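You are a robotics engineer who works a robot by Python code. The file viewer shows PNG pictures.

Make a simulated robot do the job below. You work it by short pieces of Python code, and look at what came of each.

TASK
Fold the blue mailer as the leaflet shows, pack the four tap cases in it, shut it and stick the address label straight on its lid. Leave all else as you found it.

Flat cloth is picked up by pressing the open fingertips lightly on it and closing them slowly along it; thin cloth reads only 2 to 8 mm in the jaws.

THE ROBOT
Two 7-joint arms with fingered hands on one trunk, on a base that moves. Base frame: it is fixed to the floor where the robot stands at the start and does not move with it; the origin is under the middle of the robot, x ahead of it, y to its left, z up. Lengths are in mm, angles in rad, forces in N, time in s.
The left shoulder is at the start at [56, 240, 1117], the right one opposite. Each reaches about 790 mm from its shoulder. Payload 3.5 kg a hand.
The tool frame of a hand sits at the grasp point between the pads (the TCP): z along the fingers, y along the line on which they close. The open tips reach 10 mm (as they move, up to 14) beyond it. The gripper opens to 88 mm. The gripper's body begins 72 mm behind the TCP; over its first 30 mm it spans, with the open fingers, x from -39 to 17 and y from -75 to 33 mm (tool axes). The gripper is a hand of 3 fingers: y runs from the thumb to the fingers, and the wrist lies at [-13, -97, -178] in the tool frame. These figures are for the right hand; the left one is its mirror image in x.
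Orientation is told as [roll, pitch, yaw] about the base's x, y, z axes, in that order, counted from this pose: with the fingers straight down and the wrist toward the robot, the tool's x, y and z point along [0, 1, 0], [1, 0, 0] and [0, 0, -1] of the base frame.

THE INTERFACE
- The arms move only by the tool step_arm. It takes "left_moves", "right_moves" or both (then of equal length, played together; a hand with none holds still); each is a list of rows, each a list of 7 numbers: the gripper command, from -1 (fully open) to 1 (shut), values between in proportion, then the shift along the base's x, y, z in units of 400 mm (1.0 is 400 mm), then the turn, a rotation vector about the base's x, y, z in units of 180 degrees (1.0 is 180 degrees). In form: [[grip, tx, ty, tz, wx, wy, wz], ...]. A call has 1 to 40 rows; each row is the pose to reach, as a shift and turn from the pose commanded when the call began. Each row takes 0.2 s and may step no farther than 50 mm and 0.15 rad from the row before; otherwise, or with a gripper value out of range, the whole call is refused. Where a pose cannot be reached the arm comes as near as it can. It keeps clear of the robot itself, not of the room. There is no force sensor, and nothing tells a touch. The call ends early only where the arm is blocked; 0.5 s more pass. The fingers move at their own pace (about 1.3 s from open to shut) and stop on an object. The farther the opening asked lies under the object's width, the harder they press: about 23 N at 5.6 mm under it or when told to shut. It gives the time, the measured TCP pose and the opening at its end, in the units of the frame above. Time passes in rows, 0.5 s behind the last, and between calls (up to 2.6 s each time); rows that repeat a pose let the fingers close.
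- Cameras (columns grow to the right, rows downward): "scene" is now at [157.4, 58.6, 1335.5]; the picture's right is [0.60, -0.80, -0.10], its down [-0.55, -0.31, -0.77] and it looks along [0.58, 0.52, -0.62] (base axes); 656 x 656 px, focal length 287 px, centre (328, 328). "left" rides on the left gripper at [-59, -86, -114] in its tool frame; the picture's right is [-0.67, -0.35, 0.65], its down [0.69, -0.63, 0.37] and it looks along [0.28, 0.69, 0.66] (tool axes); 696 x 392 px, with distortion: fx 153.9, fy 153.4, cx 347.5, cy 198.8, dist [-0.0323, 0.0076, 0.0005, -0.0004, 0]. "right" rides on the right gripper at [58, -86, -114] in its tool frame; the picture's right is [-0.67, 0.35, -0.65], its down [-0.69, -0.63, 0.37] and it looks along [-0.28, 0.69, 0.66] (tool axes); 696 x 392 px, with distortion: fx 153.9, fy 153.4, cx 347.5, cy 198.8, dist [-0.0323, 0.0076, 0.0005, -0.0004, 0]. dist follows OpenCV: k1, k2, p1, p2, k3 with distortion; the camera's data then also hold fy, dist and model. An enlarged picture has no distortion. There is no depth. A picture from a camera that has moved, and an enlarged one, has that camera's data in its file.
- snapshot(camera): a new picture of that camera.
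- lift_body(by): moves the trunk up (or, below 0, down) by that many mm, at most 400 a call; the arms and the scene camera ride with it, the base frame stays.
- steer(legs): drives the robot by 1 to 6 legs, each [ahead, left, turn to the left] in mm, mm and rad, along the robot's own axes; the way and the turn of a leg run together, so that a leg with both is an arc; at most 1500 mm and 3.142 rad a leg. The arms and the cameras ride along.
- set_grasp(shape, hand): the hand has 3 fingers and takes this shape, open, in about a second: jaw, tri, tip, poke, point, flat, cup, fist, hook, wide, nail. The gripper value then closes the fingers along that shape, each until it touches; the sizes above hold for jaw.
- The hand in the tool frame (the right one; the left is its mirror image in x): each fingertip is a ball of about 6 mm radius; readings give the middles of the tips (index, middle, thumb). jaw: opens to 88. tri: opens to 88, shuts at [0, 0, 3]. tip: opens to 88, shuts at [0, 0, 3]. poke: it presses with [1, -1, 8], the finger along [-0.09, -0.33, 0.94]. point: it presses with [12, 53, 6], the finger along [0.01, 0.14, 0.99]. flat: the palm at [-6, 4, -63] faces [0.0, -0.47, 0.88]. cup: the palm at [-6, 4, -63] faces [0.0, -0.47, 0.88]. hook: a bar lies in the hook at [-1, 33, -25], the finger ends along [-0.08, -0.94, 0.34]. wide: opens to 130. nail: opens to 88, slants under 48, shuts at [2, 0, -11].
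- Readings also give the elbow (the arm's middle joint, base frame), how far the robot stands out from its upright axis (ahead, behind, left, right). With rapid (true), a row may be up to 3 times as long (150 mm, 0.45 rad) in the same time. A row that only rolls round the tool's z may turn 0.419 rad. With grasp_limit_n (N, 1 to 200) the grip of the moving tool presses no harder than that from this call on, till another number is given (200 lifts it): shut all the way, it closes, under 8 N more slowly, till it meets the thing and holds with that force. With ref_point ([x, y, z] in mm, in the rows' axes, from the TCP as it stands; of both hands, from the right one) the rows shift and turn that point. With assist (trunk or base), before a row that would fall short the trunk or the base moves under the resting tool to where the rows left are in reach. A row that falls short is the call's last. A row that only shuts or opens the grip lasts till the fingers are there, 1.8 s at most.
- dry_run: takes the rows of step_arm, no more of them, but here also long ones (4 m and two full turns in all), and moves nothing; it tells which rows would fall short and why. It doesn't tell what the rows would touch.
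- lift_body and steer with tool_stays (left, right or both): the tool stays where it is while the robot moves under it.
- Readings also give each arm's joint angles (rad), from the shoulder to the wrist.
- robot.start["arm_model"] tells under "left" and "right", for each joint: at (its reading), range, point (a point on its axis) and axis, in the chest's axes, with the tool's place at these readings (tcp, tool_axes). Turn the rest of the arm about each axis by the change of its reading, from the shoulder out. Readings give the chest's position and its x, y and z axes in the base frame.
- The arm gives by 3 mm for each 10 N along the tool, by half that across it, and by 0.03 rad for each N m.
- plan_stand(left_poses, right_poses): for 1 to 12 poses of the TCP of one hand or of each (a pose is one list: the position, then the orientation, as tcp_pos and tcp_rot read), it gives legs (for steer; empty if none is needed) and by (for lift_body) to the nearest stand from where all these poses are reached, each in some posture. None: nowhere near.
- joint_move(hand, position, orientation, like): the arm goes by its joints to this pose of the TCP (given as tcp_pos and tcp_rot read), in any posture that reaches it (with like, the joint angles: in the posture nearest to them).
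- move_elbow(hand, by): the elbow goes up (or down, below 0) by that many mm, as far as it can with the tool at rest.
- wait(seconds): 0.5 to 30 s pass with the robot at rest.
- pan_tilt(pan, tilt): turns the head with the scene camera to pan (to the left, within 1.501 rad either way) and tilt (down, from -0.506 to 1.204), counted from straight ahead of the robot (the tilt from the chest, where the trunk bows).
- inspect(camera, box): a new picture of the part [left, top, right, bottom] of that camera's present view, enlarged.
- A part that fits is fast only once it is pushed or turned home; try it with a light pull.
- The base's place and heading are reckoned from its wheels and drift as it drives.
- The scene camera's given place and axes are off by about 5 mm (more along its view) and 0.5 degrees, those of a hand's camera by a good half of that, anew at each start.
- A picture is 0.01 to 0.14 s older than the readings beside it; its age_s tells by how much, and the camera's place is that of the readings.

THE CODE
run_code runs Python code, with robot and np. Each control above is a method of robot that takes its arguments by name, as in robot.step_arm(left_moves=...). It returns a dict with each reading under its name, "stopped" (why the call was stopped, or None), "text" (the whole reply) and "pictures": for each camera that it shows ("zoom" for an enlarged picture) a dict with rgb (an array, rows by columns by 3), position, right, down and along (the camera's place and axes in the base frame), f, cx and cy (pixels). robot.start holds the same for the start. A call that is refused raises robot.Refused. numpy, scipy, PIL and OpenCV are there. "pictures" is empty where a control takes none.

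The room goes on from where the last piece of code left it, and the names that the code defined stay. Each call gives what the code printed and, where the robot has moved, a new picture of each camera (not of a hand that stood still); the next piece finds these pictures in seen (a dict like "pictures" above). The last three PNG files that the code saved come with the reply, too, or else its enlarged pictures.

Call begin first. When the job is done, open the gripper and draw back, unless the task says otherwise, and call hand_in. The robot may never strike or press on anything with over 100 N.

Request:
begin()

```text
The code runs in /workdir/runs/start0.
clock: 0.0
left_tcp_pos: [385.5, 407.8, 1013.4]
left_tcp_rot: [0.0, 0.0, -0.001]
left_width: 87.5
left_shape: jaw
left_fingertips: [[-5.2, 49.0, 2.4], [9.1, 50.7, 3.5], [0.7, -49.5, 0.9]]
left_joint angles: [-0.241, 1.424, 0.757, 2.271, 1.857, -1.63, 1.042]
left_elbow: [44.2, 542.4, 1092.9]
right_tcp_pos: [340.8, 24.5, 1062.1]
right_tcp_rot: [-0.001, 0.001, -0.003]
right_width: 87.4
right_shape: jaw
right_fingertips: [[4.5, 49.5, 2.3], [-9.3, 50.2, 3.5], [-0.9, -50.2, 0.2]]
right_joint angles: [2.279, 0.675, -1.377, 2.25, -2.246, 1.901, -1.676]
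right_elbow: [329.1, -256.0, 1314.9]
trunk travel left (down, up): [-200.0, 255.0]
robot x, y, heading: [-3.3, 1.0, 0.003]
stands out: [449.0, 230.0, 609.0, 316.0]
chest position: [24.4, 2.2, 1121.1]
chest axes: [[0.9849, -0.0003, -0.1731], [0.0, 1.0, -0.0017], [0.1731, 0.0016, 0.9849]]
head pan, tilt: [0.651, 0.539]
at 0 s; pictures: scene, right, left
```

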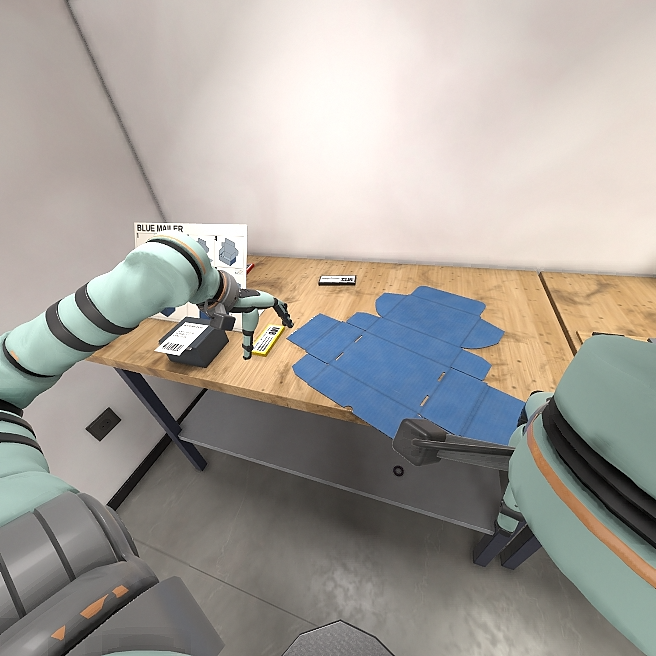

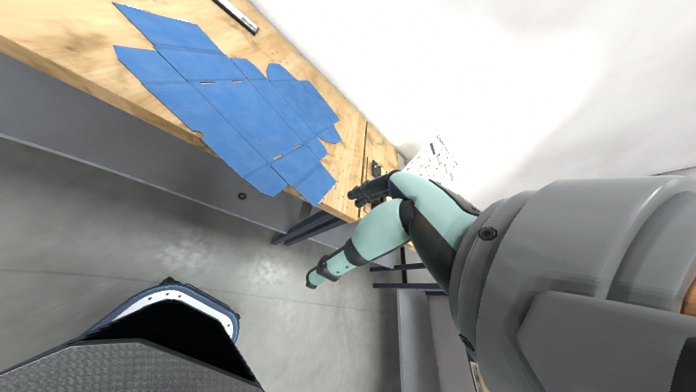

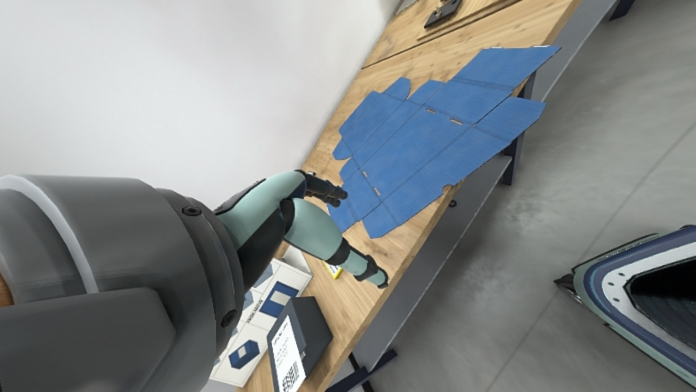

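```python
import json
def show(d,ind=0):
    for k,v in d.items():
        if k=='pictures':
            for c,p in v.items():
                print(c,{kk:(np.round(vv,3).tolist() if kk!='rgb' and not isinstance(vv,str) else (vv.shape if kk=='rgb' else vv)) for kk,vv in p.items()})
        else: print(k,v)
show(robot.start)
r=robot.inspect(camera='scene',box=[120,200,300,380])
show(r)
```

```text
stopped None
text clock: 0.0
left_tcp_pos: [385.5, 407.8, 1013.4]
left_tcp_rot: [0.0, 0.0, -0.001]
left_width: 87.5
left_shape: jaw
left_fingertips: [[-5.2, 49.0, 2.4], [9.1, 50.7, 3.5], [0.7, -49.5, 0.9]]
left_joint angles: [-0.241, 1.424, 0.757, 2.271, 1.857, -1.63, 1.042]
left_elbow: [44.2, 542.4, 1092.9]
right_tcp_pos: [340.8, 24.5, 1062.1]
right_tcp_rot: [-0.001, 0.001, -0.003]
right_width: 87.4
right_shape: jaw
right_fingertips: [[4.5, 49.5, 2.3], [-9.3, 50.2, 3.5], [-0.9, -50.2, 0.2]]
right_joint angles: [2.279, 0.675, -1.377, 2.25, -2.246, 1.901, -1.676]
right_elbow: [329.1, -256.0, 1314.9]
trunk travel left (down, up): [-200.0, 255.0]
robot x, y, heading: [-3.3, 1.0, 0.003]
stands out: [449.0, 230.0, 609.0, 316.0]
chest position: [24.4, 2.2, 1121.1]
chest axes: [[0.9849, -0.0003, -0.1731], [0.0, 1.0, -0.0017], [0.1731, 0.0016, 0.9849]]
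head pan, tilt: [0.651, 0.539]
clock 0.0
left_tcp_pos [385.5, 407.8, 1013.4]
left_tcp_rot [0.0, 0.0, -0.001]
left_width 87.5
left_shape jaw
left_fingertips [[-5.2, 49.0, 2.4], [9.1, 50.7, 3.5], [0.7, -49.5, 0.9]]
left_joint angles [-0.241, 1.424, 0.757, 2.271, 1.857, -1.63, 1.042]
left_elbow [44.2, 542.4, 1092.9]
right_tcp_pos [340.8, 24.5, 1062.1]
right_tcp_rot [-0.001, 0.001, -0.003]
right_width 87.4
right_shape jaw
right_fingertips [[4.5, 49.5, 2.3], [-9.3, 50.2, 3.5], [-0.9, -50.2, 0.2]]
right_joint angles [2.279, 0.675, -1.377, 2.25, -2.246, 1.901, -1.676]
right_elbow [329.1, -256.0, 1314.9]
trunk travel left (down, up) [-200.0, 255.0]
robot x, y, heading [-3.3, 1.0, 0.003]
stands out [449.0, 230.0, 609.0, 316.0]
chest position [24.4, 2.2, 1121.1]
chest axes [[0.9849, -0.0003, -0.1731], [0.0, 1.0, -0.0017], [0.1731, 0.0016, 0.9849]]
head pan, tilt [0.651, 0.539]
scene {'position': [157.4, 58.6, 1335.5], 'right': [0.596, -0.796, -0.104], 'down': [-0.551, -0.312, -0.774], 'along': [0.584, 0.519, -0.625], 'f': 287.3, 'cx': 328.0, 'cy': 328.0, 'age_s': 0.017, 'rgb': (656, 656, 3)}
right {'position': [256.4, 84.1, 1177.7], 'right': [0.35, -0.669, 0.656], 'down': [-0.629, -0.686, -0.364], 'along': [0.694, -0.286, -0.661], 'f': 153.9, 'cx': 347.5, 'cy': 198.8, 'fy': 153.4, 'dist': [-0.032, 0.008, 0.0, -0.0, 0.0], 'model': 'radial', 'age_s': 0.025, 'rgb': (392, 696, 3)}
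left {'position': [300.0, 348.9, 1127.6], 'right': [-0.349, -0.67, -0.655], 'down': [-0.629, 0.686, -0.366], 'along': [0.694, 0.284, -0.661], 'f': 153.9, 'cx': 347.5, 'cy': 198.8, 'fy': 153.4, 'dist': [-0.032, 0.008, 0.0, -0.0, 0.0], 'model': 'radial', 'age_s': 0.015, 'rgb': (392, 696, 3)}
arm_model {'left': {'at': [-0.24103, 1.42332, 0.7573, 2.27137, 1.85633, -1.62944, 1.04126], 'range': [[-1.15192, 2.96706], [-0.40143, 2.56563], [-2.56563, 2.56563], [0.03491, 2.51327], [-2.86234, 2.86234], [-2.86234, 2.86234], [-3.00197, 3.00197]], 'point': [[37.2, 171.2, 1.1], [32.4, 238.4, 1.8], [23.1, 327.4, -10.3], [25.9, 539.7, -24.0], [105.2, 517.2, 25.1], [244.8, 417.1, 116.0], [285.1, 417.2, 78.5]], 'axis': [[0.001, -0.9549, -0.2971], [0.9716, 0.0712, -0.2256], [0.1032, -0.9856, 0.1336], [0.5128, -0.0624, -0.8563], [-0.7181, 0.5154, -0.4676], [-0.8752, -0.4371, -0.2074], [-0.732, -0.0018, 0.6813]], 'slides': [False, False, False, False, False, False, False], 'tcp': [371.2, 404.8, -42.2], 'tool_axes': [[-0.0002, 1.0, 0.0025], [0.9846, -0.0002, 0.1746], [0.1746, 0.0025, -0.9846]]}, 'right': {'at': [2.27923, 0.67614, -1.37794, 2.24921, -2.24606, 1.90101, -1.67517], 'range': [[-1.15192, 2.96706], [-0.40143, 2.56563], [-2.56563, 2.56563], [0.03491, 2.51327], [-2.86234, 2.86234], [-2.86234, 2.86234], [-3.00197, 3.00197]], 'point': [[37.3, -174.9, 0.6], [52.3, -232.6, 31.9], [116.0, -248.2, 94.1], [268.8, -256.3, 241.9], [257.5, -162.3, 226.4], [194.0, 7.8, 156.9], [234.2, 7.9, 119.4]], 'axis': [[-0.0004, -0.9558, 0.294], [0.6524, -0.223, -0.7243], [0.7047, -0.1731, 0.6881], [-0.6938, 0.035, 0.7193], [-0.3265, 0.875, -0.3575], [-0.2216, 0.0923, -0.9708], [0.7314, 0.0023, -0.682]], 'slides': [False, False, False, False, False, False, False], 'tcp': [320.3, 21.0, -1.4], 'tool_axes': [[-0.001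, 1.0, 0.0023], [0.9848, 0.0006, 0.1737], [0.1737, 0.0024, -0.9848]]}}
stopped None
text 3.64 times; it has an f, cx and cy of its own
3.64 times; it has an f, cx and cy of its own 
zoom {'position': [157.4, 58.6, 1335.5], 'right': [0.596, -0.796, -0.104], 'down': [-0.551, -0.312, -0.774], 'along': [0.584, 0.519, -0.625], 'f': 1047.0, 'cx': 758.0, 'cy': 466.5, 'age_s': 0.017, 'rgb': (656, 656, 3)}
at 0 s; pictures: 002_zoom.png
```

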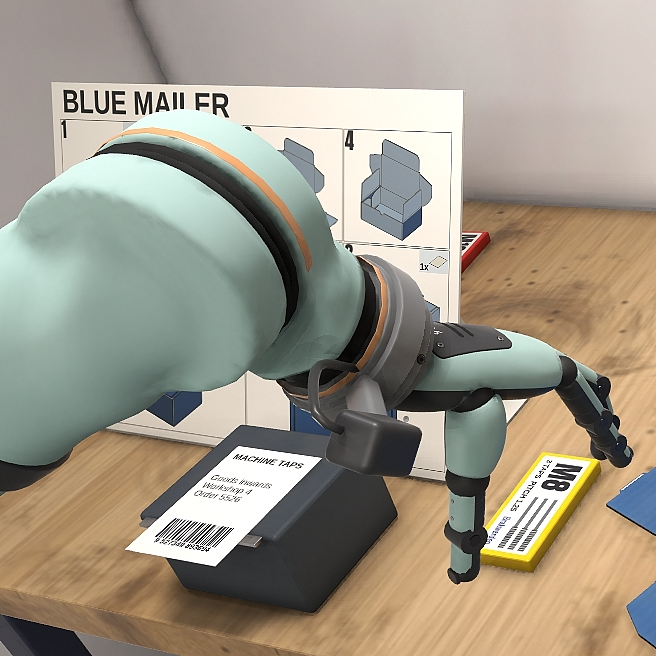

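```python
import numpy as np, cv2
from scipy.spatial.transform import Rotation as Rot, Slerp
from PIL import Image
R0=np.array([[0,1,0],[1,0,0],[0,0,-1.]]).T
def rpy2R(r): return Rot.from_euler('xyz',r).as_matrix()@R0
def R2rpy(R): return Rot.from_matrix(R@R0.T).as_euler('xyz')
S={}
def upd(r):
    for k,v in r.items():
        if k not in('pictures','text'): S[k]=v
    return r
upd(robot.start)
G={'left':-1.0,'right':-1.0}
def pose(h): return np.array(S[h+'_tcp_pos'],float), rpy2R(S[h+'_tcp_rot'])
def st():
    for h in('left','right'):
        print(h,S[h+'_tcp_pos'],S[h+'_tcp_rot'],'w',S[h+'_width'],S[h+'_shape'],'elb',S[h+'_elbow'],'q',S[h+'_joint angles'])
    print('stopped',S.get('stopped'),'clock',S['clock'],'base',S['robot x, y, heading'],'chest',S['chest position'])
def interp(p0,Ra,p1,Rb,step=40,astep=0.12,n=None):
    d=np.linalg.norm(p1-p0); rv=Rot.from_matrix(Rb@Ra.T).as_rotvec(); a=np.linalg.norm(rv)
    if n is None: n=max(1,int(np.ceil(max(d/step,a/astep))))
    return [(p0+(p1-p0)*i/n, Rot.from_rotvec(rv*i/n).as_matrix()@Ra) for i in range(1,n+1)]
def torows(p0,Ra,path,g):
    rows=[]
    for i,(p,R) in enumerate(path):
        gi=g[i] if hasattr(g,'__len__') else g
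        rv=Rot.from_matrix(R@Ra.T).as_rotvec()/np.pi
        rows.append([float(gi)]+list(map(float,(p-p0)/400))+list(map(float,rv)))
    return rows
def px2ray(pic,u,v):
    fy=pic.get('fy',pic['f'])
    if 'dist' in pic and pic['dist'] is not None:
        K=np.array([[pic['f'],0,pic['cx']],[0,fy,pic['cy']],[0,0,1.]])
        x,y=cv2.undistortPointsIter(np.array([[[u,v]]],float),K,np.array(pic['dist'],float),None,None,(3,100,1e-9))[0,0]
    else:
        x=(u-pic['cx'])/pic['f']; y=(v-pic['cy'])/fy
    d=x*np.array(pic['right'])+y*np.array(pic['down'])+np.array(pic['along'])
    return np.array(pic['position'],float),d/np.linalg.norm(d)
def onz(pic,u,v,z):
    o,d=px2ray(pic,u,v); return o+d*(z-o[2])/d[2]
def proj(pic,P):
    P=np.atleast_2d(np.array(P,float))-np.array(pic['position'])
    x=P@np.array(pic['right']);y=P@np.array(pic['down']);z=P@np.array(pic['along'])
    x=x/z;y=y/z
    if 'dist' in pic and pic['dist'] is not None:
        k1,k2,p1,p2,k3=pic['dist']; r2=x*x+y*y; f=1+k1*r2+k2*r2*r2+k3*r2**3
        x,y=x*f+2*p1*x*y+p2*(r2+2*x*x), y*f+p1*(r2+2*y*y)+2*p2*x*y
    return np.stack([pic['f']*x+pic['cx'],pic.get('fy',pic['f'])*y+pic['cy']],1)
def tri(obs):
    A=np.zeros((3,3));b=np.zeros(3)
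    for pic,u,v in obs:
        o,d=px2ray(pic,u,v);M=np.eye(3)-np.outer(d,d);A+=M;b+=M@o
    P=np.linalg.solve(A,b)
    return P,[round(float(np.linalg.norm(np.cross(P-px2ray(*o)[0],px2ray(*o)[1]))),1) for o in obs]
sc=robot.start['pictures']['scene'];lc=robot.start['pictures']['left'];rc=robot.start['pictures']['right']
print(tri([(sc,350,408),(lc,449,188),(rc,199,135)]))
print(tri([(sc,287,338),(rc,112,3)]))
pl,Rl=pose('left');pr,Rr=pose('right')
rowsl=torows(pl,Rl,interp(pl,Rl,np.array([230,480,930.]),Rl,n=8),-1)
rowsr=torows(pr,Rr,interp(pr,Rr,np.array([330,-280,1020.]),Rr,n=8),-1)
print(robot.dry_run(left_moves=rowsl,right_moves=rowsr)['text'])
```

```text
(array([445.68639734, 287.28689686, 821.43086545]), [3.8, 1.3, 3.2])
(array([528.63499521, 540.93423119, 840.7136171 ]), [1.2, 1.2])
right hand would fall short: row 3, 4, 5, 6, 7, 8 (row 3: joint 4 at its end (1 is at the shoulder); short by 24.0 mm and 0.0 rad; the last pose is in reach with the trunk moved by -100.0 mm; with assist the robot looks for a place from which the rows are in reach)
left fingertips at the last pose, as now bent (base frame): [[277.0, 474.0, 929.0], [278.0, 488.0, 928.0], [178.0, 479.0, 930.0]]
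right fingertips at the last pose, as now bent (base frame): [[379.0, -276.0, 1020.0], [380.0, -290.0, 1019.0], [280.0, -281.0, 1021.0]]
at 0 s; pictures: scene
```

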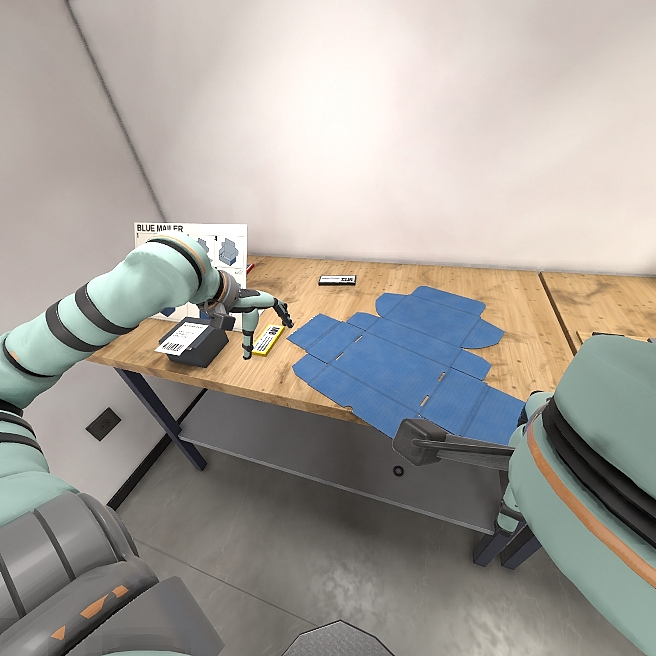

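```python
AM=robot.start['arm_model']
def chestT():
    return np.array(S['chest position'],float), np.array(S['chest axes'],float).T
def fk(h,q,chest=None,pts=False):
    m=AM[h]; cp,cR=chest if chest is not None else chestT()
    R=np.eye(3);t=np.zeros(3);P=[];A=[]
    for i in range(7):
        a=np.array(m['axis'][i]);a=a/np.linalg.norm(a);p=np.array(m['point'][i])
        P.append(cR@(R@p+t)+cp);A.append(cR@R@a)
        Ri=Rot.from_rotvec(a*(q[i]-m['at'][i])).as_matrix()
        t=R@(p-Ri@p)+t;R=R@Ri
    tp=cR@(R@np.array(m['tcp'])+t)+cp; tR=cR@R@np.array(m['tool_axes']).T
    if pts: return tp,tR,np.array(P),np.array(A)
    return tp,tR
for h in('left','right'):
    p,R,P,A=fk(h,S[h+'_joint angles'],pts=True);print(p.round(1),R2rpy(R).round(3),P.round(0))
pl,Rl=pose('left');pr,Rr=pose('right')
rowsl=torows(pl,Rl,interp(pl,Rl,np.array([230,520,900.]),Rl,n=8),-1)
print(robot.dry_run(left_moves=rowsl)['text'])
upd(robot.step_arm(left_moves=rowsl));st()
try:
    upd(robot.joint_move(hand='right',position=[330,-330,980],orientation=[0,0,0],like=[-0.241, 1.424, -0.757, 2.271, -1.857, 1.63, -1.042]));st()
except Exception as e: print(e)
```

```text
[ 382.7  406.8 1014.5] [ 0.001 -0.001  0.   ] [[  61.  173. 1115.]
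 [  57.  241. 1117.]
 [  45.  330. 1106.]
 [  46.  542. 1092.]
 [ 132.  519. 1127.]
 [ 286.  419. 1192.]
 [ 319.  419. 1148.]]
[ 339.    23.3 1064.1] [-0.    -0.     0.003] [[  61. -173. 1116.]
 [  81. -230. 1144.]
 [ 155. -246. 1194.]
 [ 331. -253. 1313.]
 [ 317. -160. 1300.]
 [ 242.   10. 1242.]
 [ 275.   10. 1198.]]
every row is in reach
left fingertips at the last pose, as now bent (base frame): [[277.0, 514.0, 899.0], [278.0, 528.0, 898.0], [178.0, 519.0, 900.0]]
left [228.4, 520.5, 901.2] [-0.001, 0.002, -0.001] w 87.5 jaw elb [-107.9, 434.2, 949.2] q [-0.536, 0.654, 1.068, 2.251, 1.871, -1.747, 0.288]
right [340.8, 24.5, 1062.2] [-0.001, 0.003, -0.003] w 87.5 jaw elb [329.1, -256.0, 1314.9] q [2.276, 0.675, -1.381, 2.246, -2.246, 1.899, -1.677]
stopped None clock 2.7 base [-3.3, 1.0, 0.003] chest [22.2, 2.3, 1121.9]
it found no way there; nothing moved
at 3 s; pictures: scene, left
```

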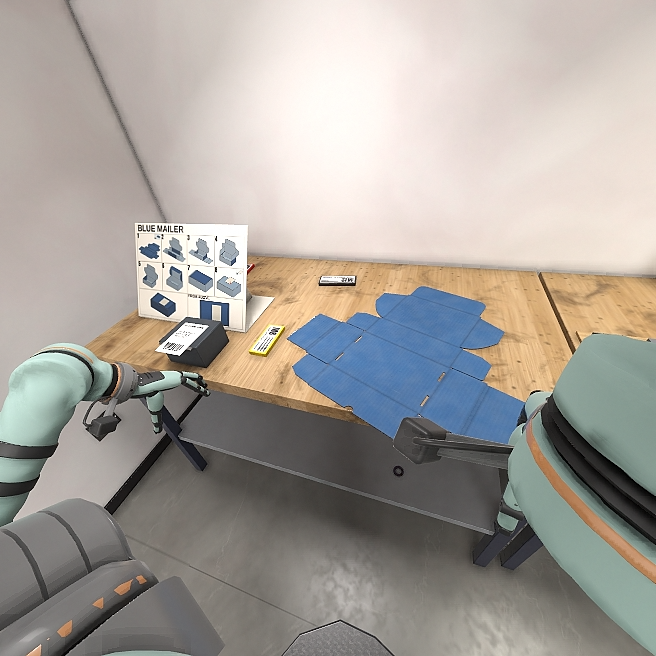

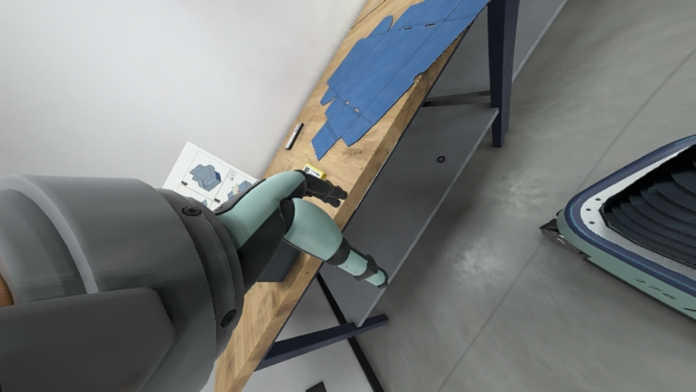

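```python
def zoom(cam,box,name=None):
    r=robot.inspect(camera=cam,box=[int(b) for b in box]);p=r['pictures']['zoom']
    if name: Image.fromarray(p['rgb']).save(name)
    return p
z1=zoom('scene',[132,218,252,338],'a.png')
z2=zoom('scene',[134,228,194,292],'b.png')
z3=zoom('scene',[186,232,250,298],'c.png')
```

```text
at 3 s; pictures: a.png, b.png, c.png
```

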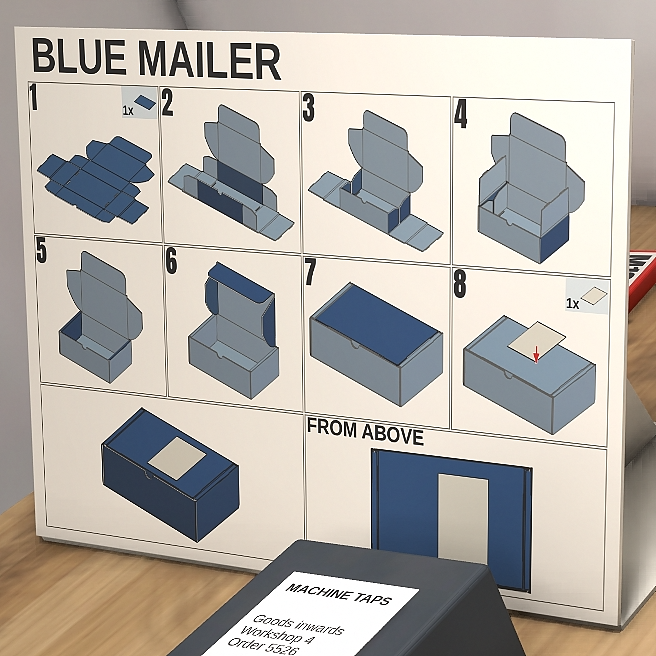

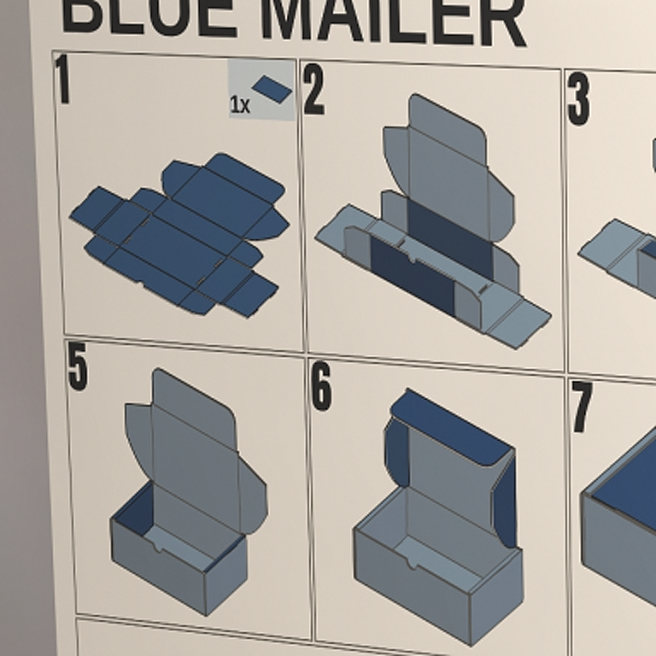

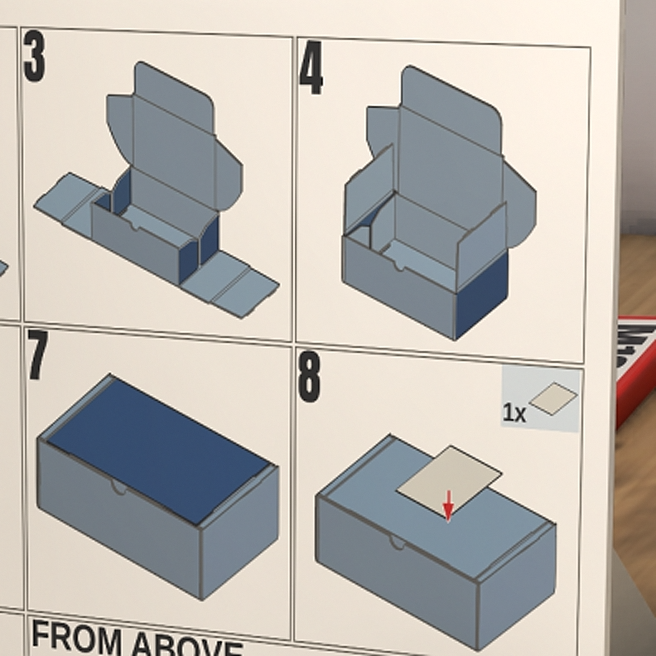

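```python
for pos in ([380,-200,1000],[350,-100,1050],[400,-300,950],[250,-350,900]):
    pr,Rr=pose('right')
    rows=torows(pr,Rr,interp(pr,Rr,np.array(pos,float),Rr),-1)
    print(pos,robot.dry_run(right_moves=rows)['text'].split('\n')[0])
z=zoom('scene',[140,285,260,405],'a.png')
z=zoom('scene',[275,260,545,530],'b.png')
```

```text
[380, -200, 1000] right hand would fall short: row 3, 4, 5, 6 (row 3: joint 4 at its end (1 is at the shoulder); short by 5.0 mm and 0.0 rad; another posture of the arm reaches the last pose; with assist the robot looks for a place from which the rows are in reach)
[350, -100, 1050] right hand would fall short: row 4 (row 4: joint 4 at its end (1 is at the shoulder); short by 20.0 mm and 0.0 rad; the last pose is in reach with the trunk moved by -50.0 mm; with assist the robot looks for a place from which the rows are in reach)
[400, -300, 950] right hand would fall short: row 4, 5, 6, 7, 8, 9 (row 4: joint 4, 5 at its end (1 is at the shoulder); short by 36.0 mm and 0.0 rad; another posture of the arm reaches the last pose; with assist the robot looks for a place from which the rows are in reach)
[250, -350, 900] right hand would fall short: row 3, 4, 5, 6, 7, 8, 9, 10, 11 (row 3: joint 4 at its end (1 is at the shoulder); short by 37.0 mm and 0.0 rad; the last pose is in reach with the trunk moved by 100.0 mm; with assist the robot looks for a place from which the rows are in reach)
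at 3 s; pictures: scene, a.png, b.png
```

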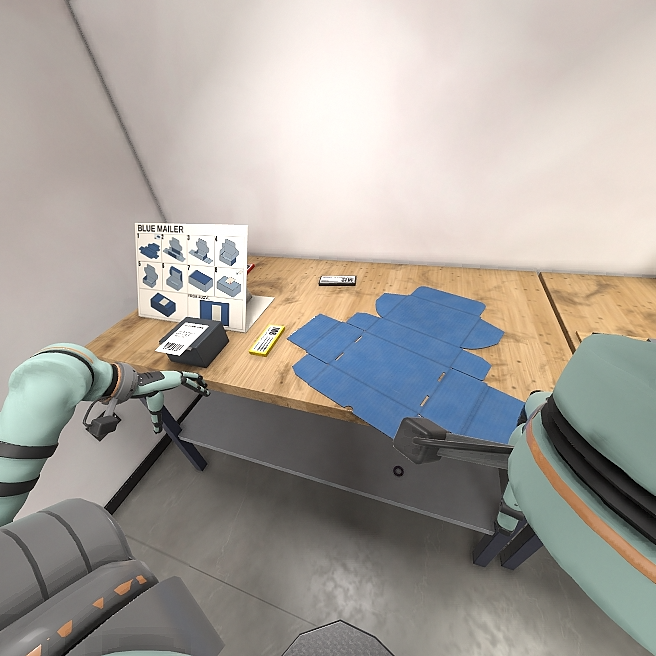

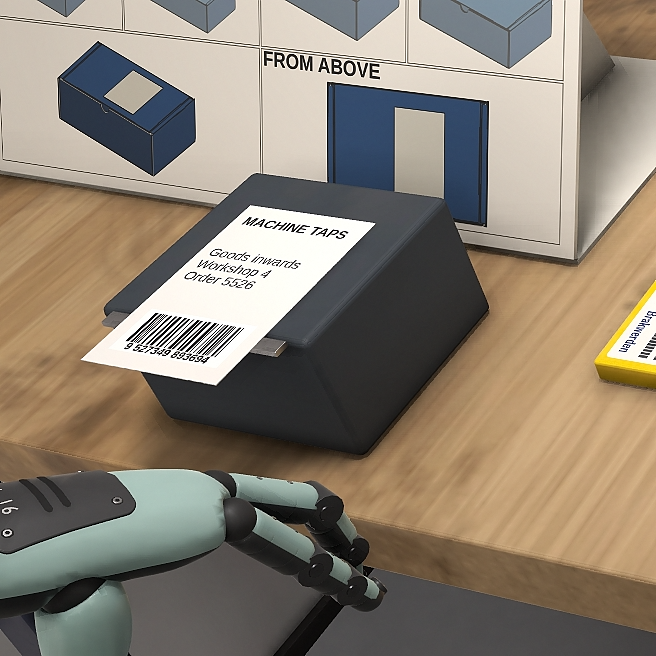

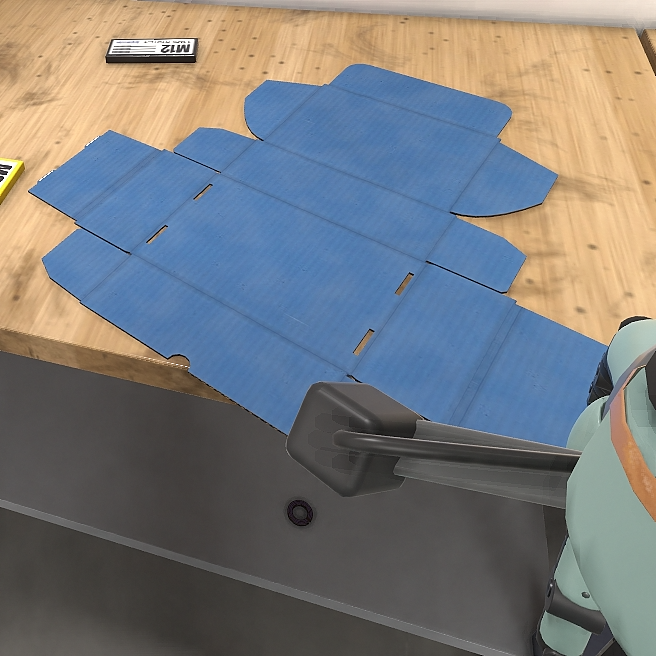

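```python
from scipy.optimize import least_squares
def mirror(q): return np.array(q)*np.array([1,1,-1,1,-1,-1,-1])
def ik(h,p,R,q0,chest=None,w=0.0,margin=0.05):
    rg=np.array(AM[h]['range']); q0=np.clip(q0,rg[:,0]+margin+1e-3,rg[:,1]-margin-1e-3)
    def f(q):
        tp,tR=fk(h,q,chest)
        return np.concatenate([tp-p,200*Rot.from_matrix(tR@R.T).as_rotvec(),(0.5+w)*(q-q0)])
    s=least_squares(f,q0,bounds=(rg[:,0]+margin,rg[:,1]-margin),max_nfev=60)
    return s.x,np.linalg.norm(s.fun[:3]),np.linalg.norm(s.fun[3:6])/200
print(fk('right',mirror(S['left_joint angles']))[0],R2rpy(fk('right',mirror(S['left_joint angles']))[1]))
ok=False
for pos in ([380,-400,1010],[300,-450,1000],[420,-350,1050],[400,-500,1050],[450,-250,1050]):
    q,e,ea=ik('right',np.array(pos,float),R0,mirror([-0.241, 1.424, 0.757, 2.271, 1.857, -1.63, 1.042]));print(pos,q.round(2),e,ea)
    try:
        upd(robot.joint_move(hand='right',position=pos,orientation=[0,0,0],like=q.tolist()));st();ok=True;break
    except robot.Refused as e: print(e)
```

```text
[-121.82786979   -5.18946923  904.50956441] [-1.6913455  -0.73830383 -2.79194026]
[380, -400, 1010] [ 0.8   2.37 -0.84  2.35 -1.63  0.59 -2.67] 0.005582177985182562 3.8905708839452664e-05
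left [228.8, 518.4, 901.3] [-0.001, 0.002, -0.001] w 87.5 jaw elb [-107.4, 434.0, 953.3] q [-0.536, 0.66, 1.068, 2.25, 1.873, -1.747, 0.291]
right [379.5, -399.5, 1009.2] [0.002, 0.004, 0.005] w 87.5 jaw elb [26.1, -463.4, 1307.3] q [0.799, 2.389, -0.843, 2.353, -1.587, 0.569, -2.697]
stopped None clock 6.1 base [-3.3, 1.0, 0.003] chest [21.9, 0.3, 1121.8]
at 6 s; pictures: scene, right
```

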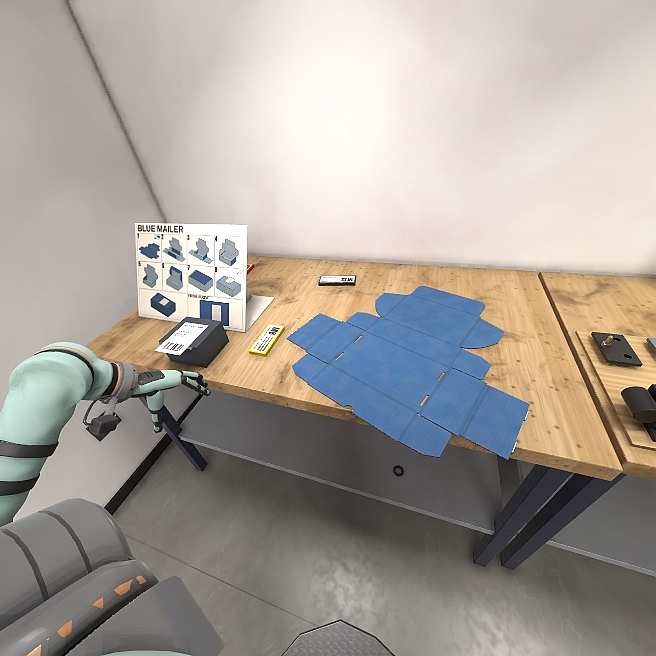

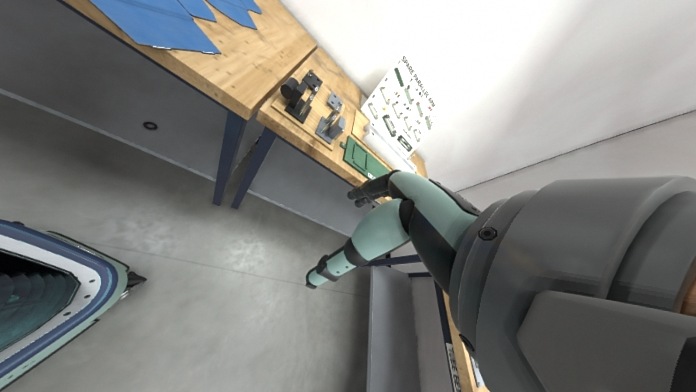

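```python
import itertools
ql=np.array(S['left_joint angles']);best=[]
ch0=(np.zeros(3),np.eye(3))
pl_,Rl_=fk('left',ql,ch0)
for sg in itertools.product([1,-1],repeat=7):
    p,R=fk('right',ql*np.array(sg),ch0)
    best.append((np.linalg.norm(p-pl_*[1,-1,1]),sg))
print(sorted(best)[:3])
def topview(pic,z,x0,x1,y0,y1,s=1.0,grid=50,name=None):
    H=int((x1-x0)*s);W=int((y1-y0)*s)
    X,Y=np.meshgrid(x1-np.arange(H)/s,y1-np.arange(W)/s,indexing='ij')
    P=np.stack([X.ravel(),Y.ravel(),np.full(X.size,z)],1)
    uv=proj(pic,P).astype(np.float32)
    im=cv2.remap(pic['rgb'],uv[:,0].reshape(H,W)-0.5,uv[:,1].reshape(H,W)-0.5,cv2.INTER_CUBIC)
    im=np.ascontiguousarray(im)
    if grid:
        ov=im.copy()
        for x in range(int(np.ceil(x0/grid)*grid),int(x1),grid):
            r=int((x1-x)*s);cv2.line(ov,(0,r),(W,r),(255,255,255),1)
        for y in range(int(np.ceil(y0/grid)*grid),int(y1),grid):
            c=int((y1-y)*s);cv2.line(ov,(c,0),(c,H),(255,255,255),1)
        im=cv2.addWeighted(ov,0.25,im,0.75,0)
        for x in range(int(np.ceil(x0/grid)*grid),int(x1),grid):
            cv2.putText(im,str(x),(0,int((x1-x)*s)),0,0.4,(255,0,0),1)
        for y in range(int(np.ceil(y0/grid)*grid),int(y1),grid):
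            cv2.putText(im,str(y),(int((y1-y)*s),10),0,0.4,(255,0,0),1)
    if name: Image.fromarray(im).save(name)
    return im
sc1=seen['scene']
topview(sc1,830,350,1150,-200,1250,0.9,100,'a.png')
zb=zoom('scene',[280,240,540,500])
topview(zb,830,350,950,-50,600,1.7,50,'b.png')
```

```text
[(np.float64(3.420214811585937), (1, 1, 1, 1, 1, 1, 1)), (np.float64(21.60329966569318), (1, 1, 1, 1, 1, 1, -1)), (np.float64(69.94408437219819), (1, 1, 1, 1, -1, -1, 1))]
at 6 s; pictures: a.png, b.png
```

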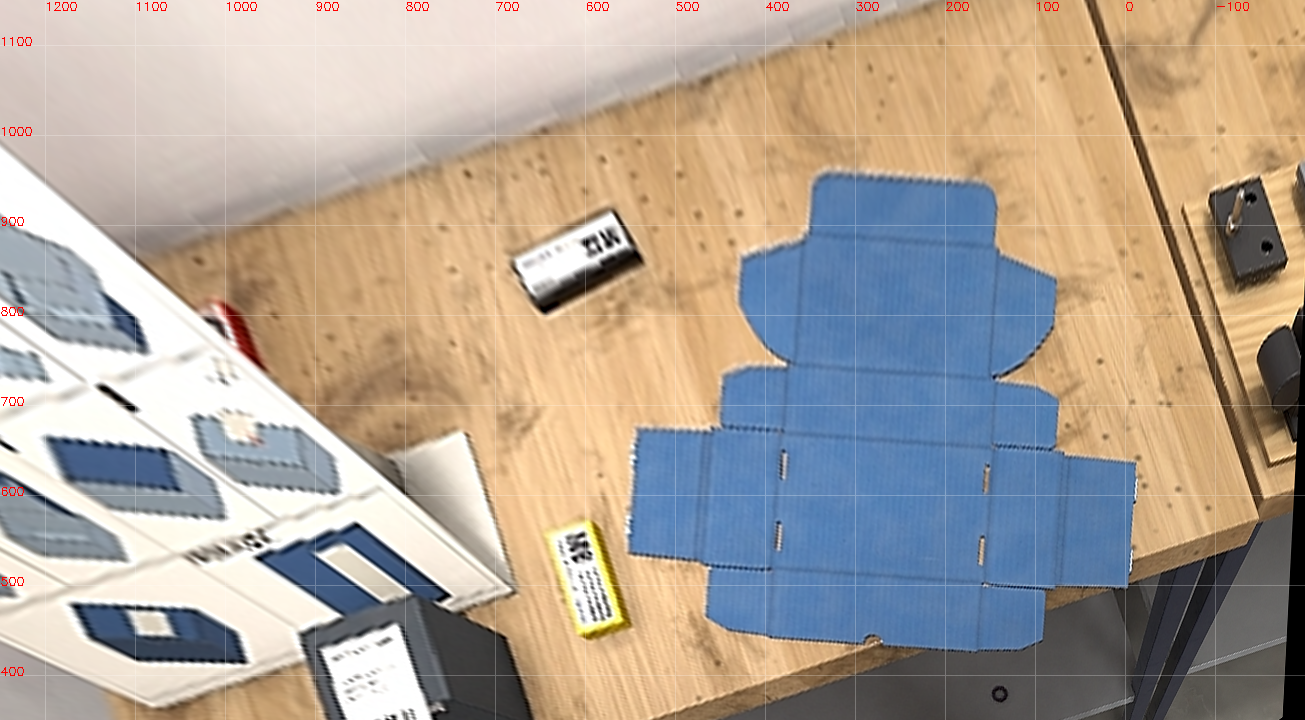

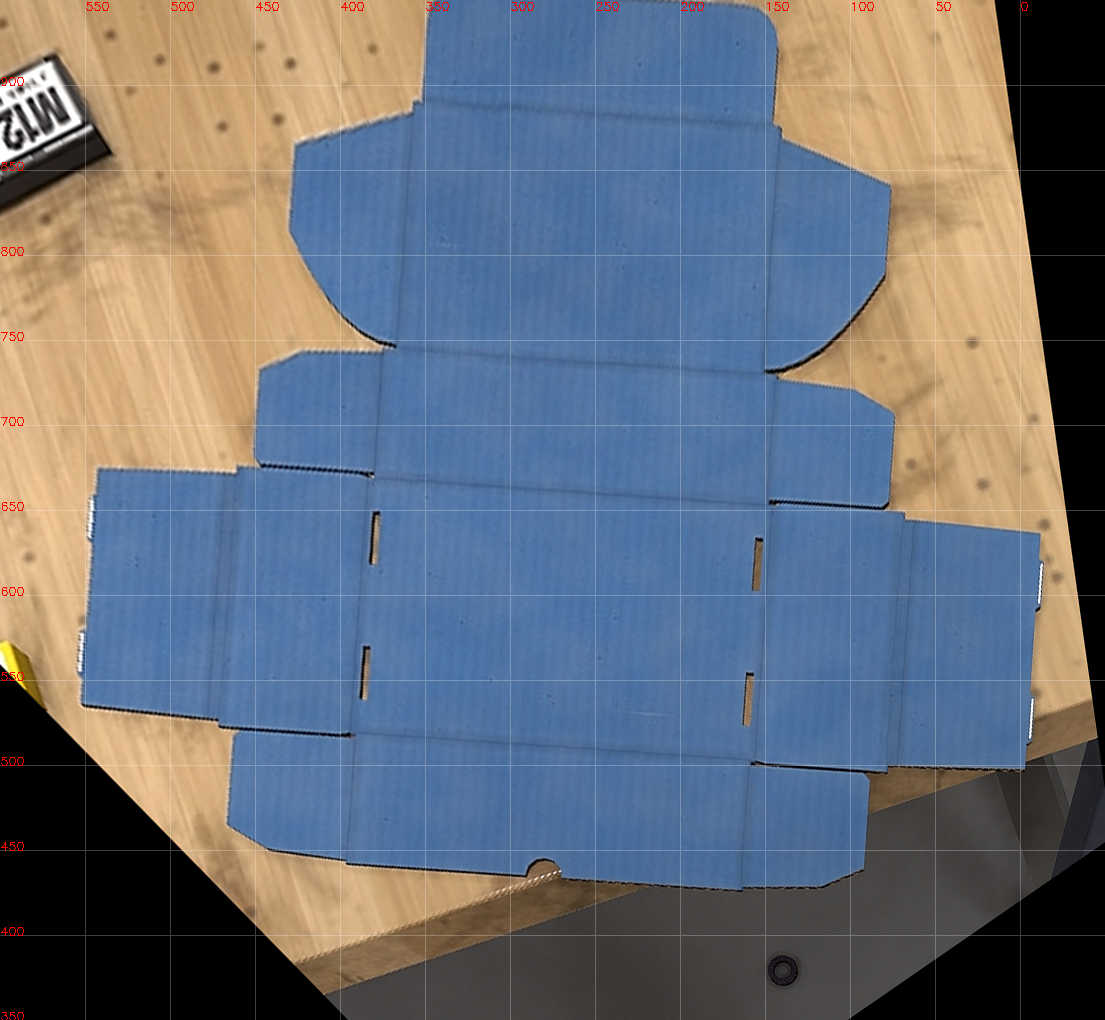

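```python
import time
def snap(cam='scene',name=None):
    p=robot.snapshot(camera=cam)['pictures'][cam]
    if name: Image.fromarray(p['rgb']).save(name)
    return p
upd(robot.pan_tilt(pan=1.4,tilt=0.6)); sA=snap('scene','a.png')
upd(robot.pan_tilt(pan=-0.6,tilt=0.6)); sB=snap('scene','b.png')
upd(robot.pan_tilt(pan=0.6,tilt=0.7))
upd(robot.lift_body(by=200));st()
```

```text
left [227.2, 518.1, 1100.0] [0.007, -0.003, -0.001] w 87.5 jaw elb [-154.0, 492.7, 1274.9] q [-0.932, 1.065, 0.827, 2.168, 1.689, -1.136, 0.265]
right [378.3, -400.0, 1208.7] [0.002, 0.006, 0.005] w 87.5 jaw elb [20.7, -506.4, 1474.5] q [0.382, 2.098, -0.482, 2.189, -1.796, 0.789, -2.658]
stopped None clock 14.7 base [-3.3, 1.0, 0.003] chest [-26.2, 0.5, 1326.6]
at 15 s; pictures: scene, right, left, a.png, b.png
```

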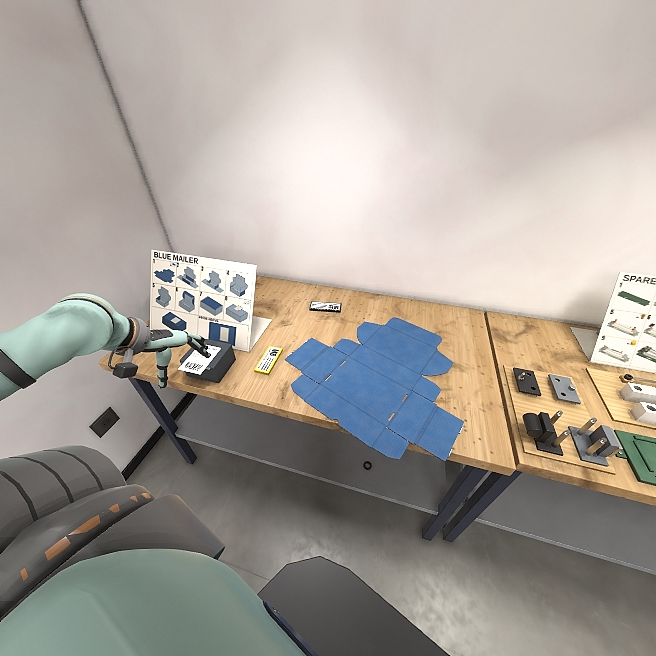

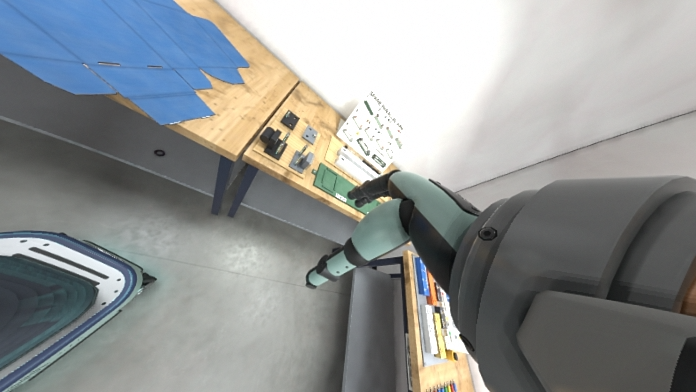

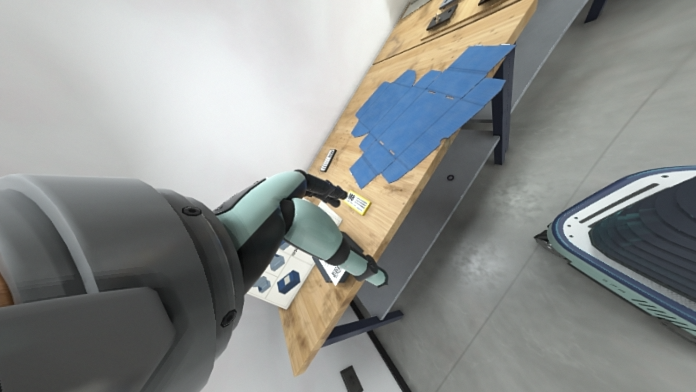

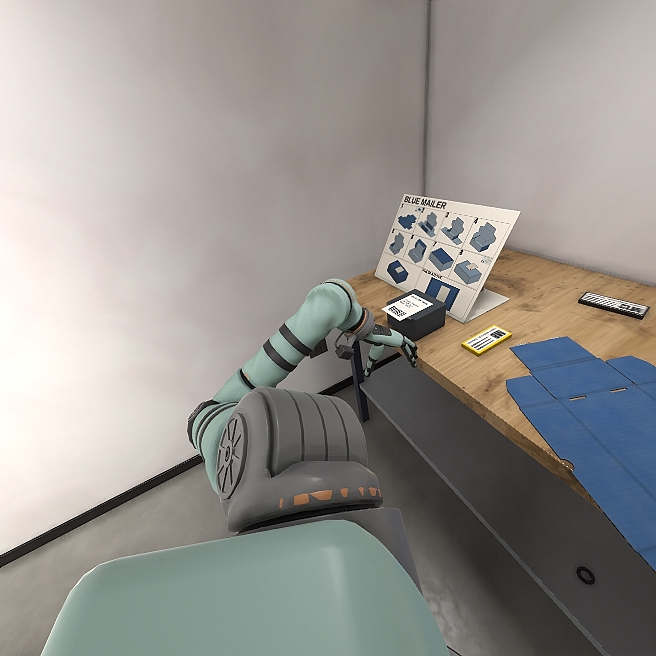

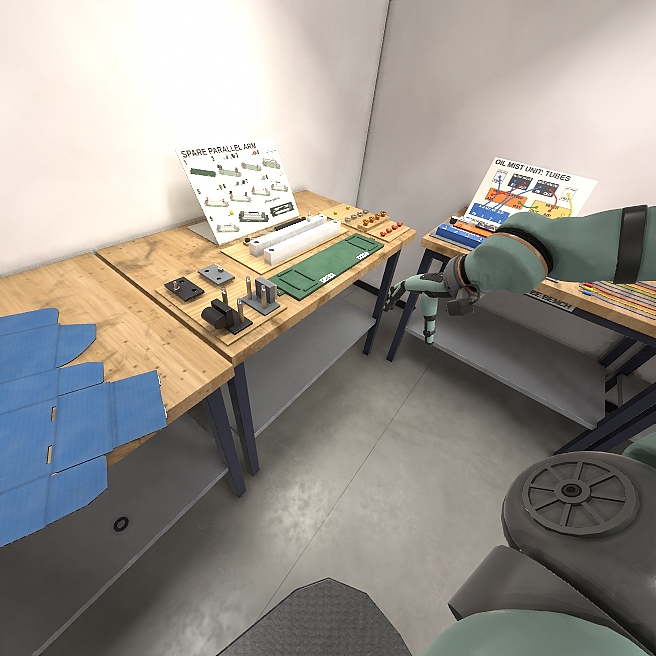

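```python
sc2=seen['scene'];lc2=seen['left'];rc2=seen['right']
print('base tip',tri([(lc2,535,237),(rc2,157,280)]))
print('base front',tri([(lc2,553,222),(rc2,137,262)]))
print('scene base',tri([(sB,330,578),(sc2,322,557)]))
print('ring',tri([(sc1,398,470),(sc2,367,465),(lc2,450,177),(rc2,159,153),(sB,121,524)]))
print('tbl corner',tri([(sc1,622,470),(sc2,516,468),(rc2,238,155),(sB,233,364)]))
print('notch',tri([(sc1,350,406),(sc2,337,421),(sA,568,461),(lc2,447,137)]))
zc=zoom('scene',[280,300,470,490],'a.png')
topview(zc,830,350,950,-50,600,1.7,50,'b.png')
```

```text
base tip (array([ 214.57271223,  -64.45905068, -893.89284967]), [61.3, 61.3])
base front (array([ 236.45776861,  -10.51043048, -221.82058318]), [10.6, 10.6])
scene base (array([  97.56325613,   16.79513373, 1658.01470277]), [50.6, 50.6])
ring (array([616.17971227, 231.03107458, 306.35123112]), [4.1, 4.5, 3.9, 0.9, 3.9])
tbl corner (array([ 585.59856552, -149.39354114,  824.85006335]), [5.0, 3.0, 6.5, 1.9])
notch (array([442.80426864, 281.20652576, 828.96191707]), [2.0, 1.4, 1.8, 2.5])
at 15 s; pictures: a.png, b.png
```

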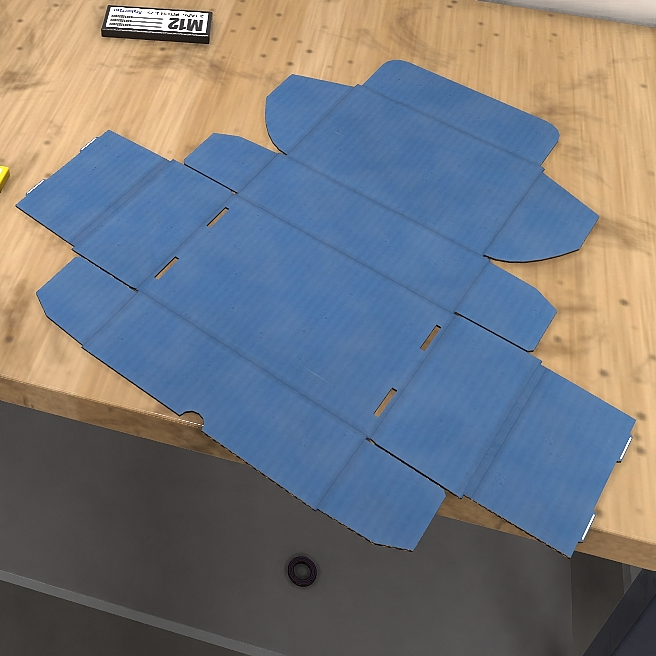

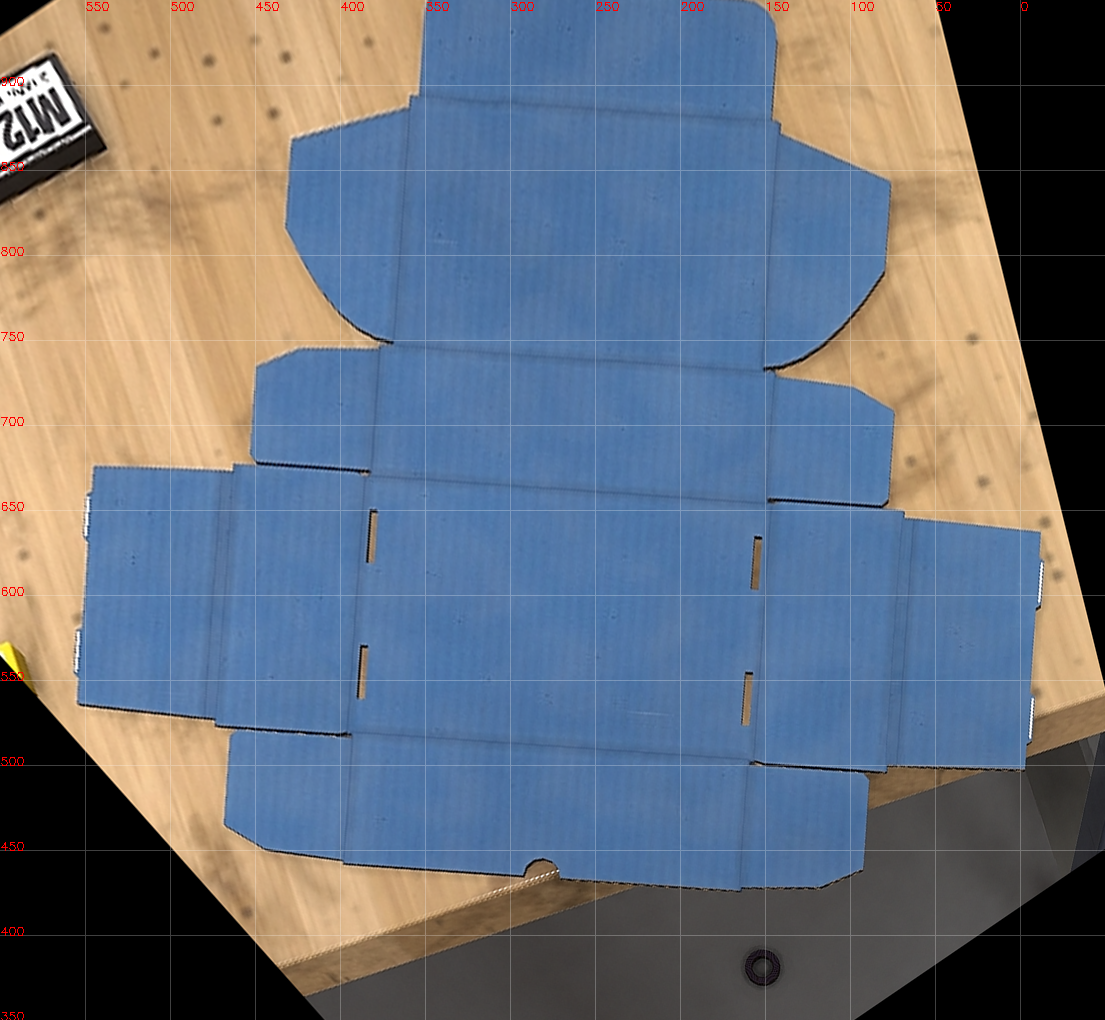

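```python
def move(h,p=None,R=None,g=None,step=40,astep=0.12,n=None,hold=0,check=True,**kw):
    p0,Ra=pose(h)
    p=p0 if p is None else np.array(p,float)
    if R is None: R=Ra
    elif np.array(R).shape==(3,): R=rpy2R(R)
    if g is not None: G[h]=g
    path=interp(p0,Ra,p,R,step,astep,n); path+= [path[-1]]*hold
    return play({h:path},check=check,**kw)
def play(paths,grips=None,check=True,**kw):
    n=max(len(v) for v in paths.values())
    paths={h:list(v)+[v[-1]]*(n-len(v)) for h,v in paths.items()}
    for i in range(0,n,40):
        args={}
        for h,path in paths.items():
            p0,Ra=pose(h)
            g=G[h] if not(grips and h in grips) else (list(grips[h])+[grips[h][-1]]*n)[i:i+40]
            args[h+'_moves']=torows(p0,Ra,path[i:i+40],g)
        if check:
            t=robot.dry_run(**args)['text']
            if 'fall short' in t:
                print('DRY:',t.split('\n')[0:2]); raise RuntimeError('unreachable')
        r=upd(robot.step_arm(**args,**kw))
        if grips:
            for h in grips: G[h]=args[h+'_moves'][-1][0]
        if r['stopped']: print('STOPPED',r['stopped']); break
    return r
upd(robot.pan_tilt(pan=0,tilt=1.2)); sD=snap('scene','a.png')
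move('left',[420,520,1150],[0,0,0.4])
move('left',[600,560,1130],[0,0,0.6]);st()
upd(robot.pan_tilt(pan=0.8,tilt=0.7))
```

```text
left [598.2, 559.5, 1129.0] [0.002, 0.005, 0.596] w 87.5 jaw elb [231.8, 458.2, 1279.0] q [0.948, 1.044, -0.504, 0.88, 1.223, -1.374, 0.909]
right [379.5, -398.9, 1210.2] [0.002, 0.006, 0.005] w 87.5 jaw elb [23.2, -500.7, 1478.9] q [0.358, 2.136, -0.459, 2.19, -1.747, 0.759, -2.667]
stopped None clock 19.9 base [-3.2, 1.0, 0.003] chest [-24.0, 1.1, 1322.1]
at 21 s; pictures: scene, left, a.png
```

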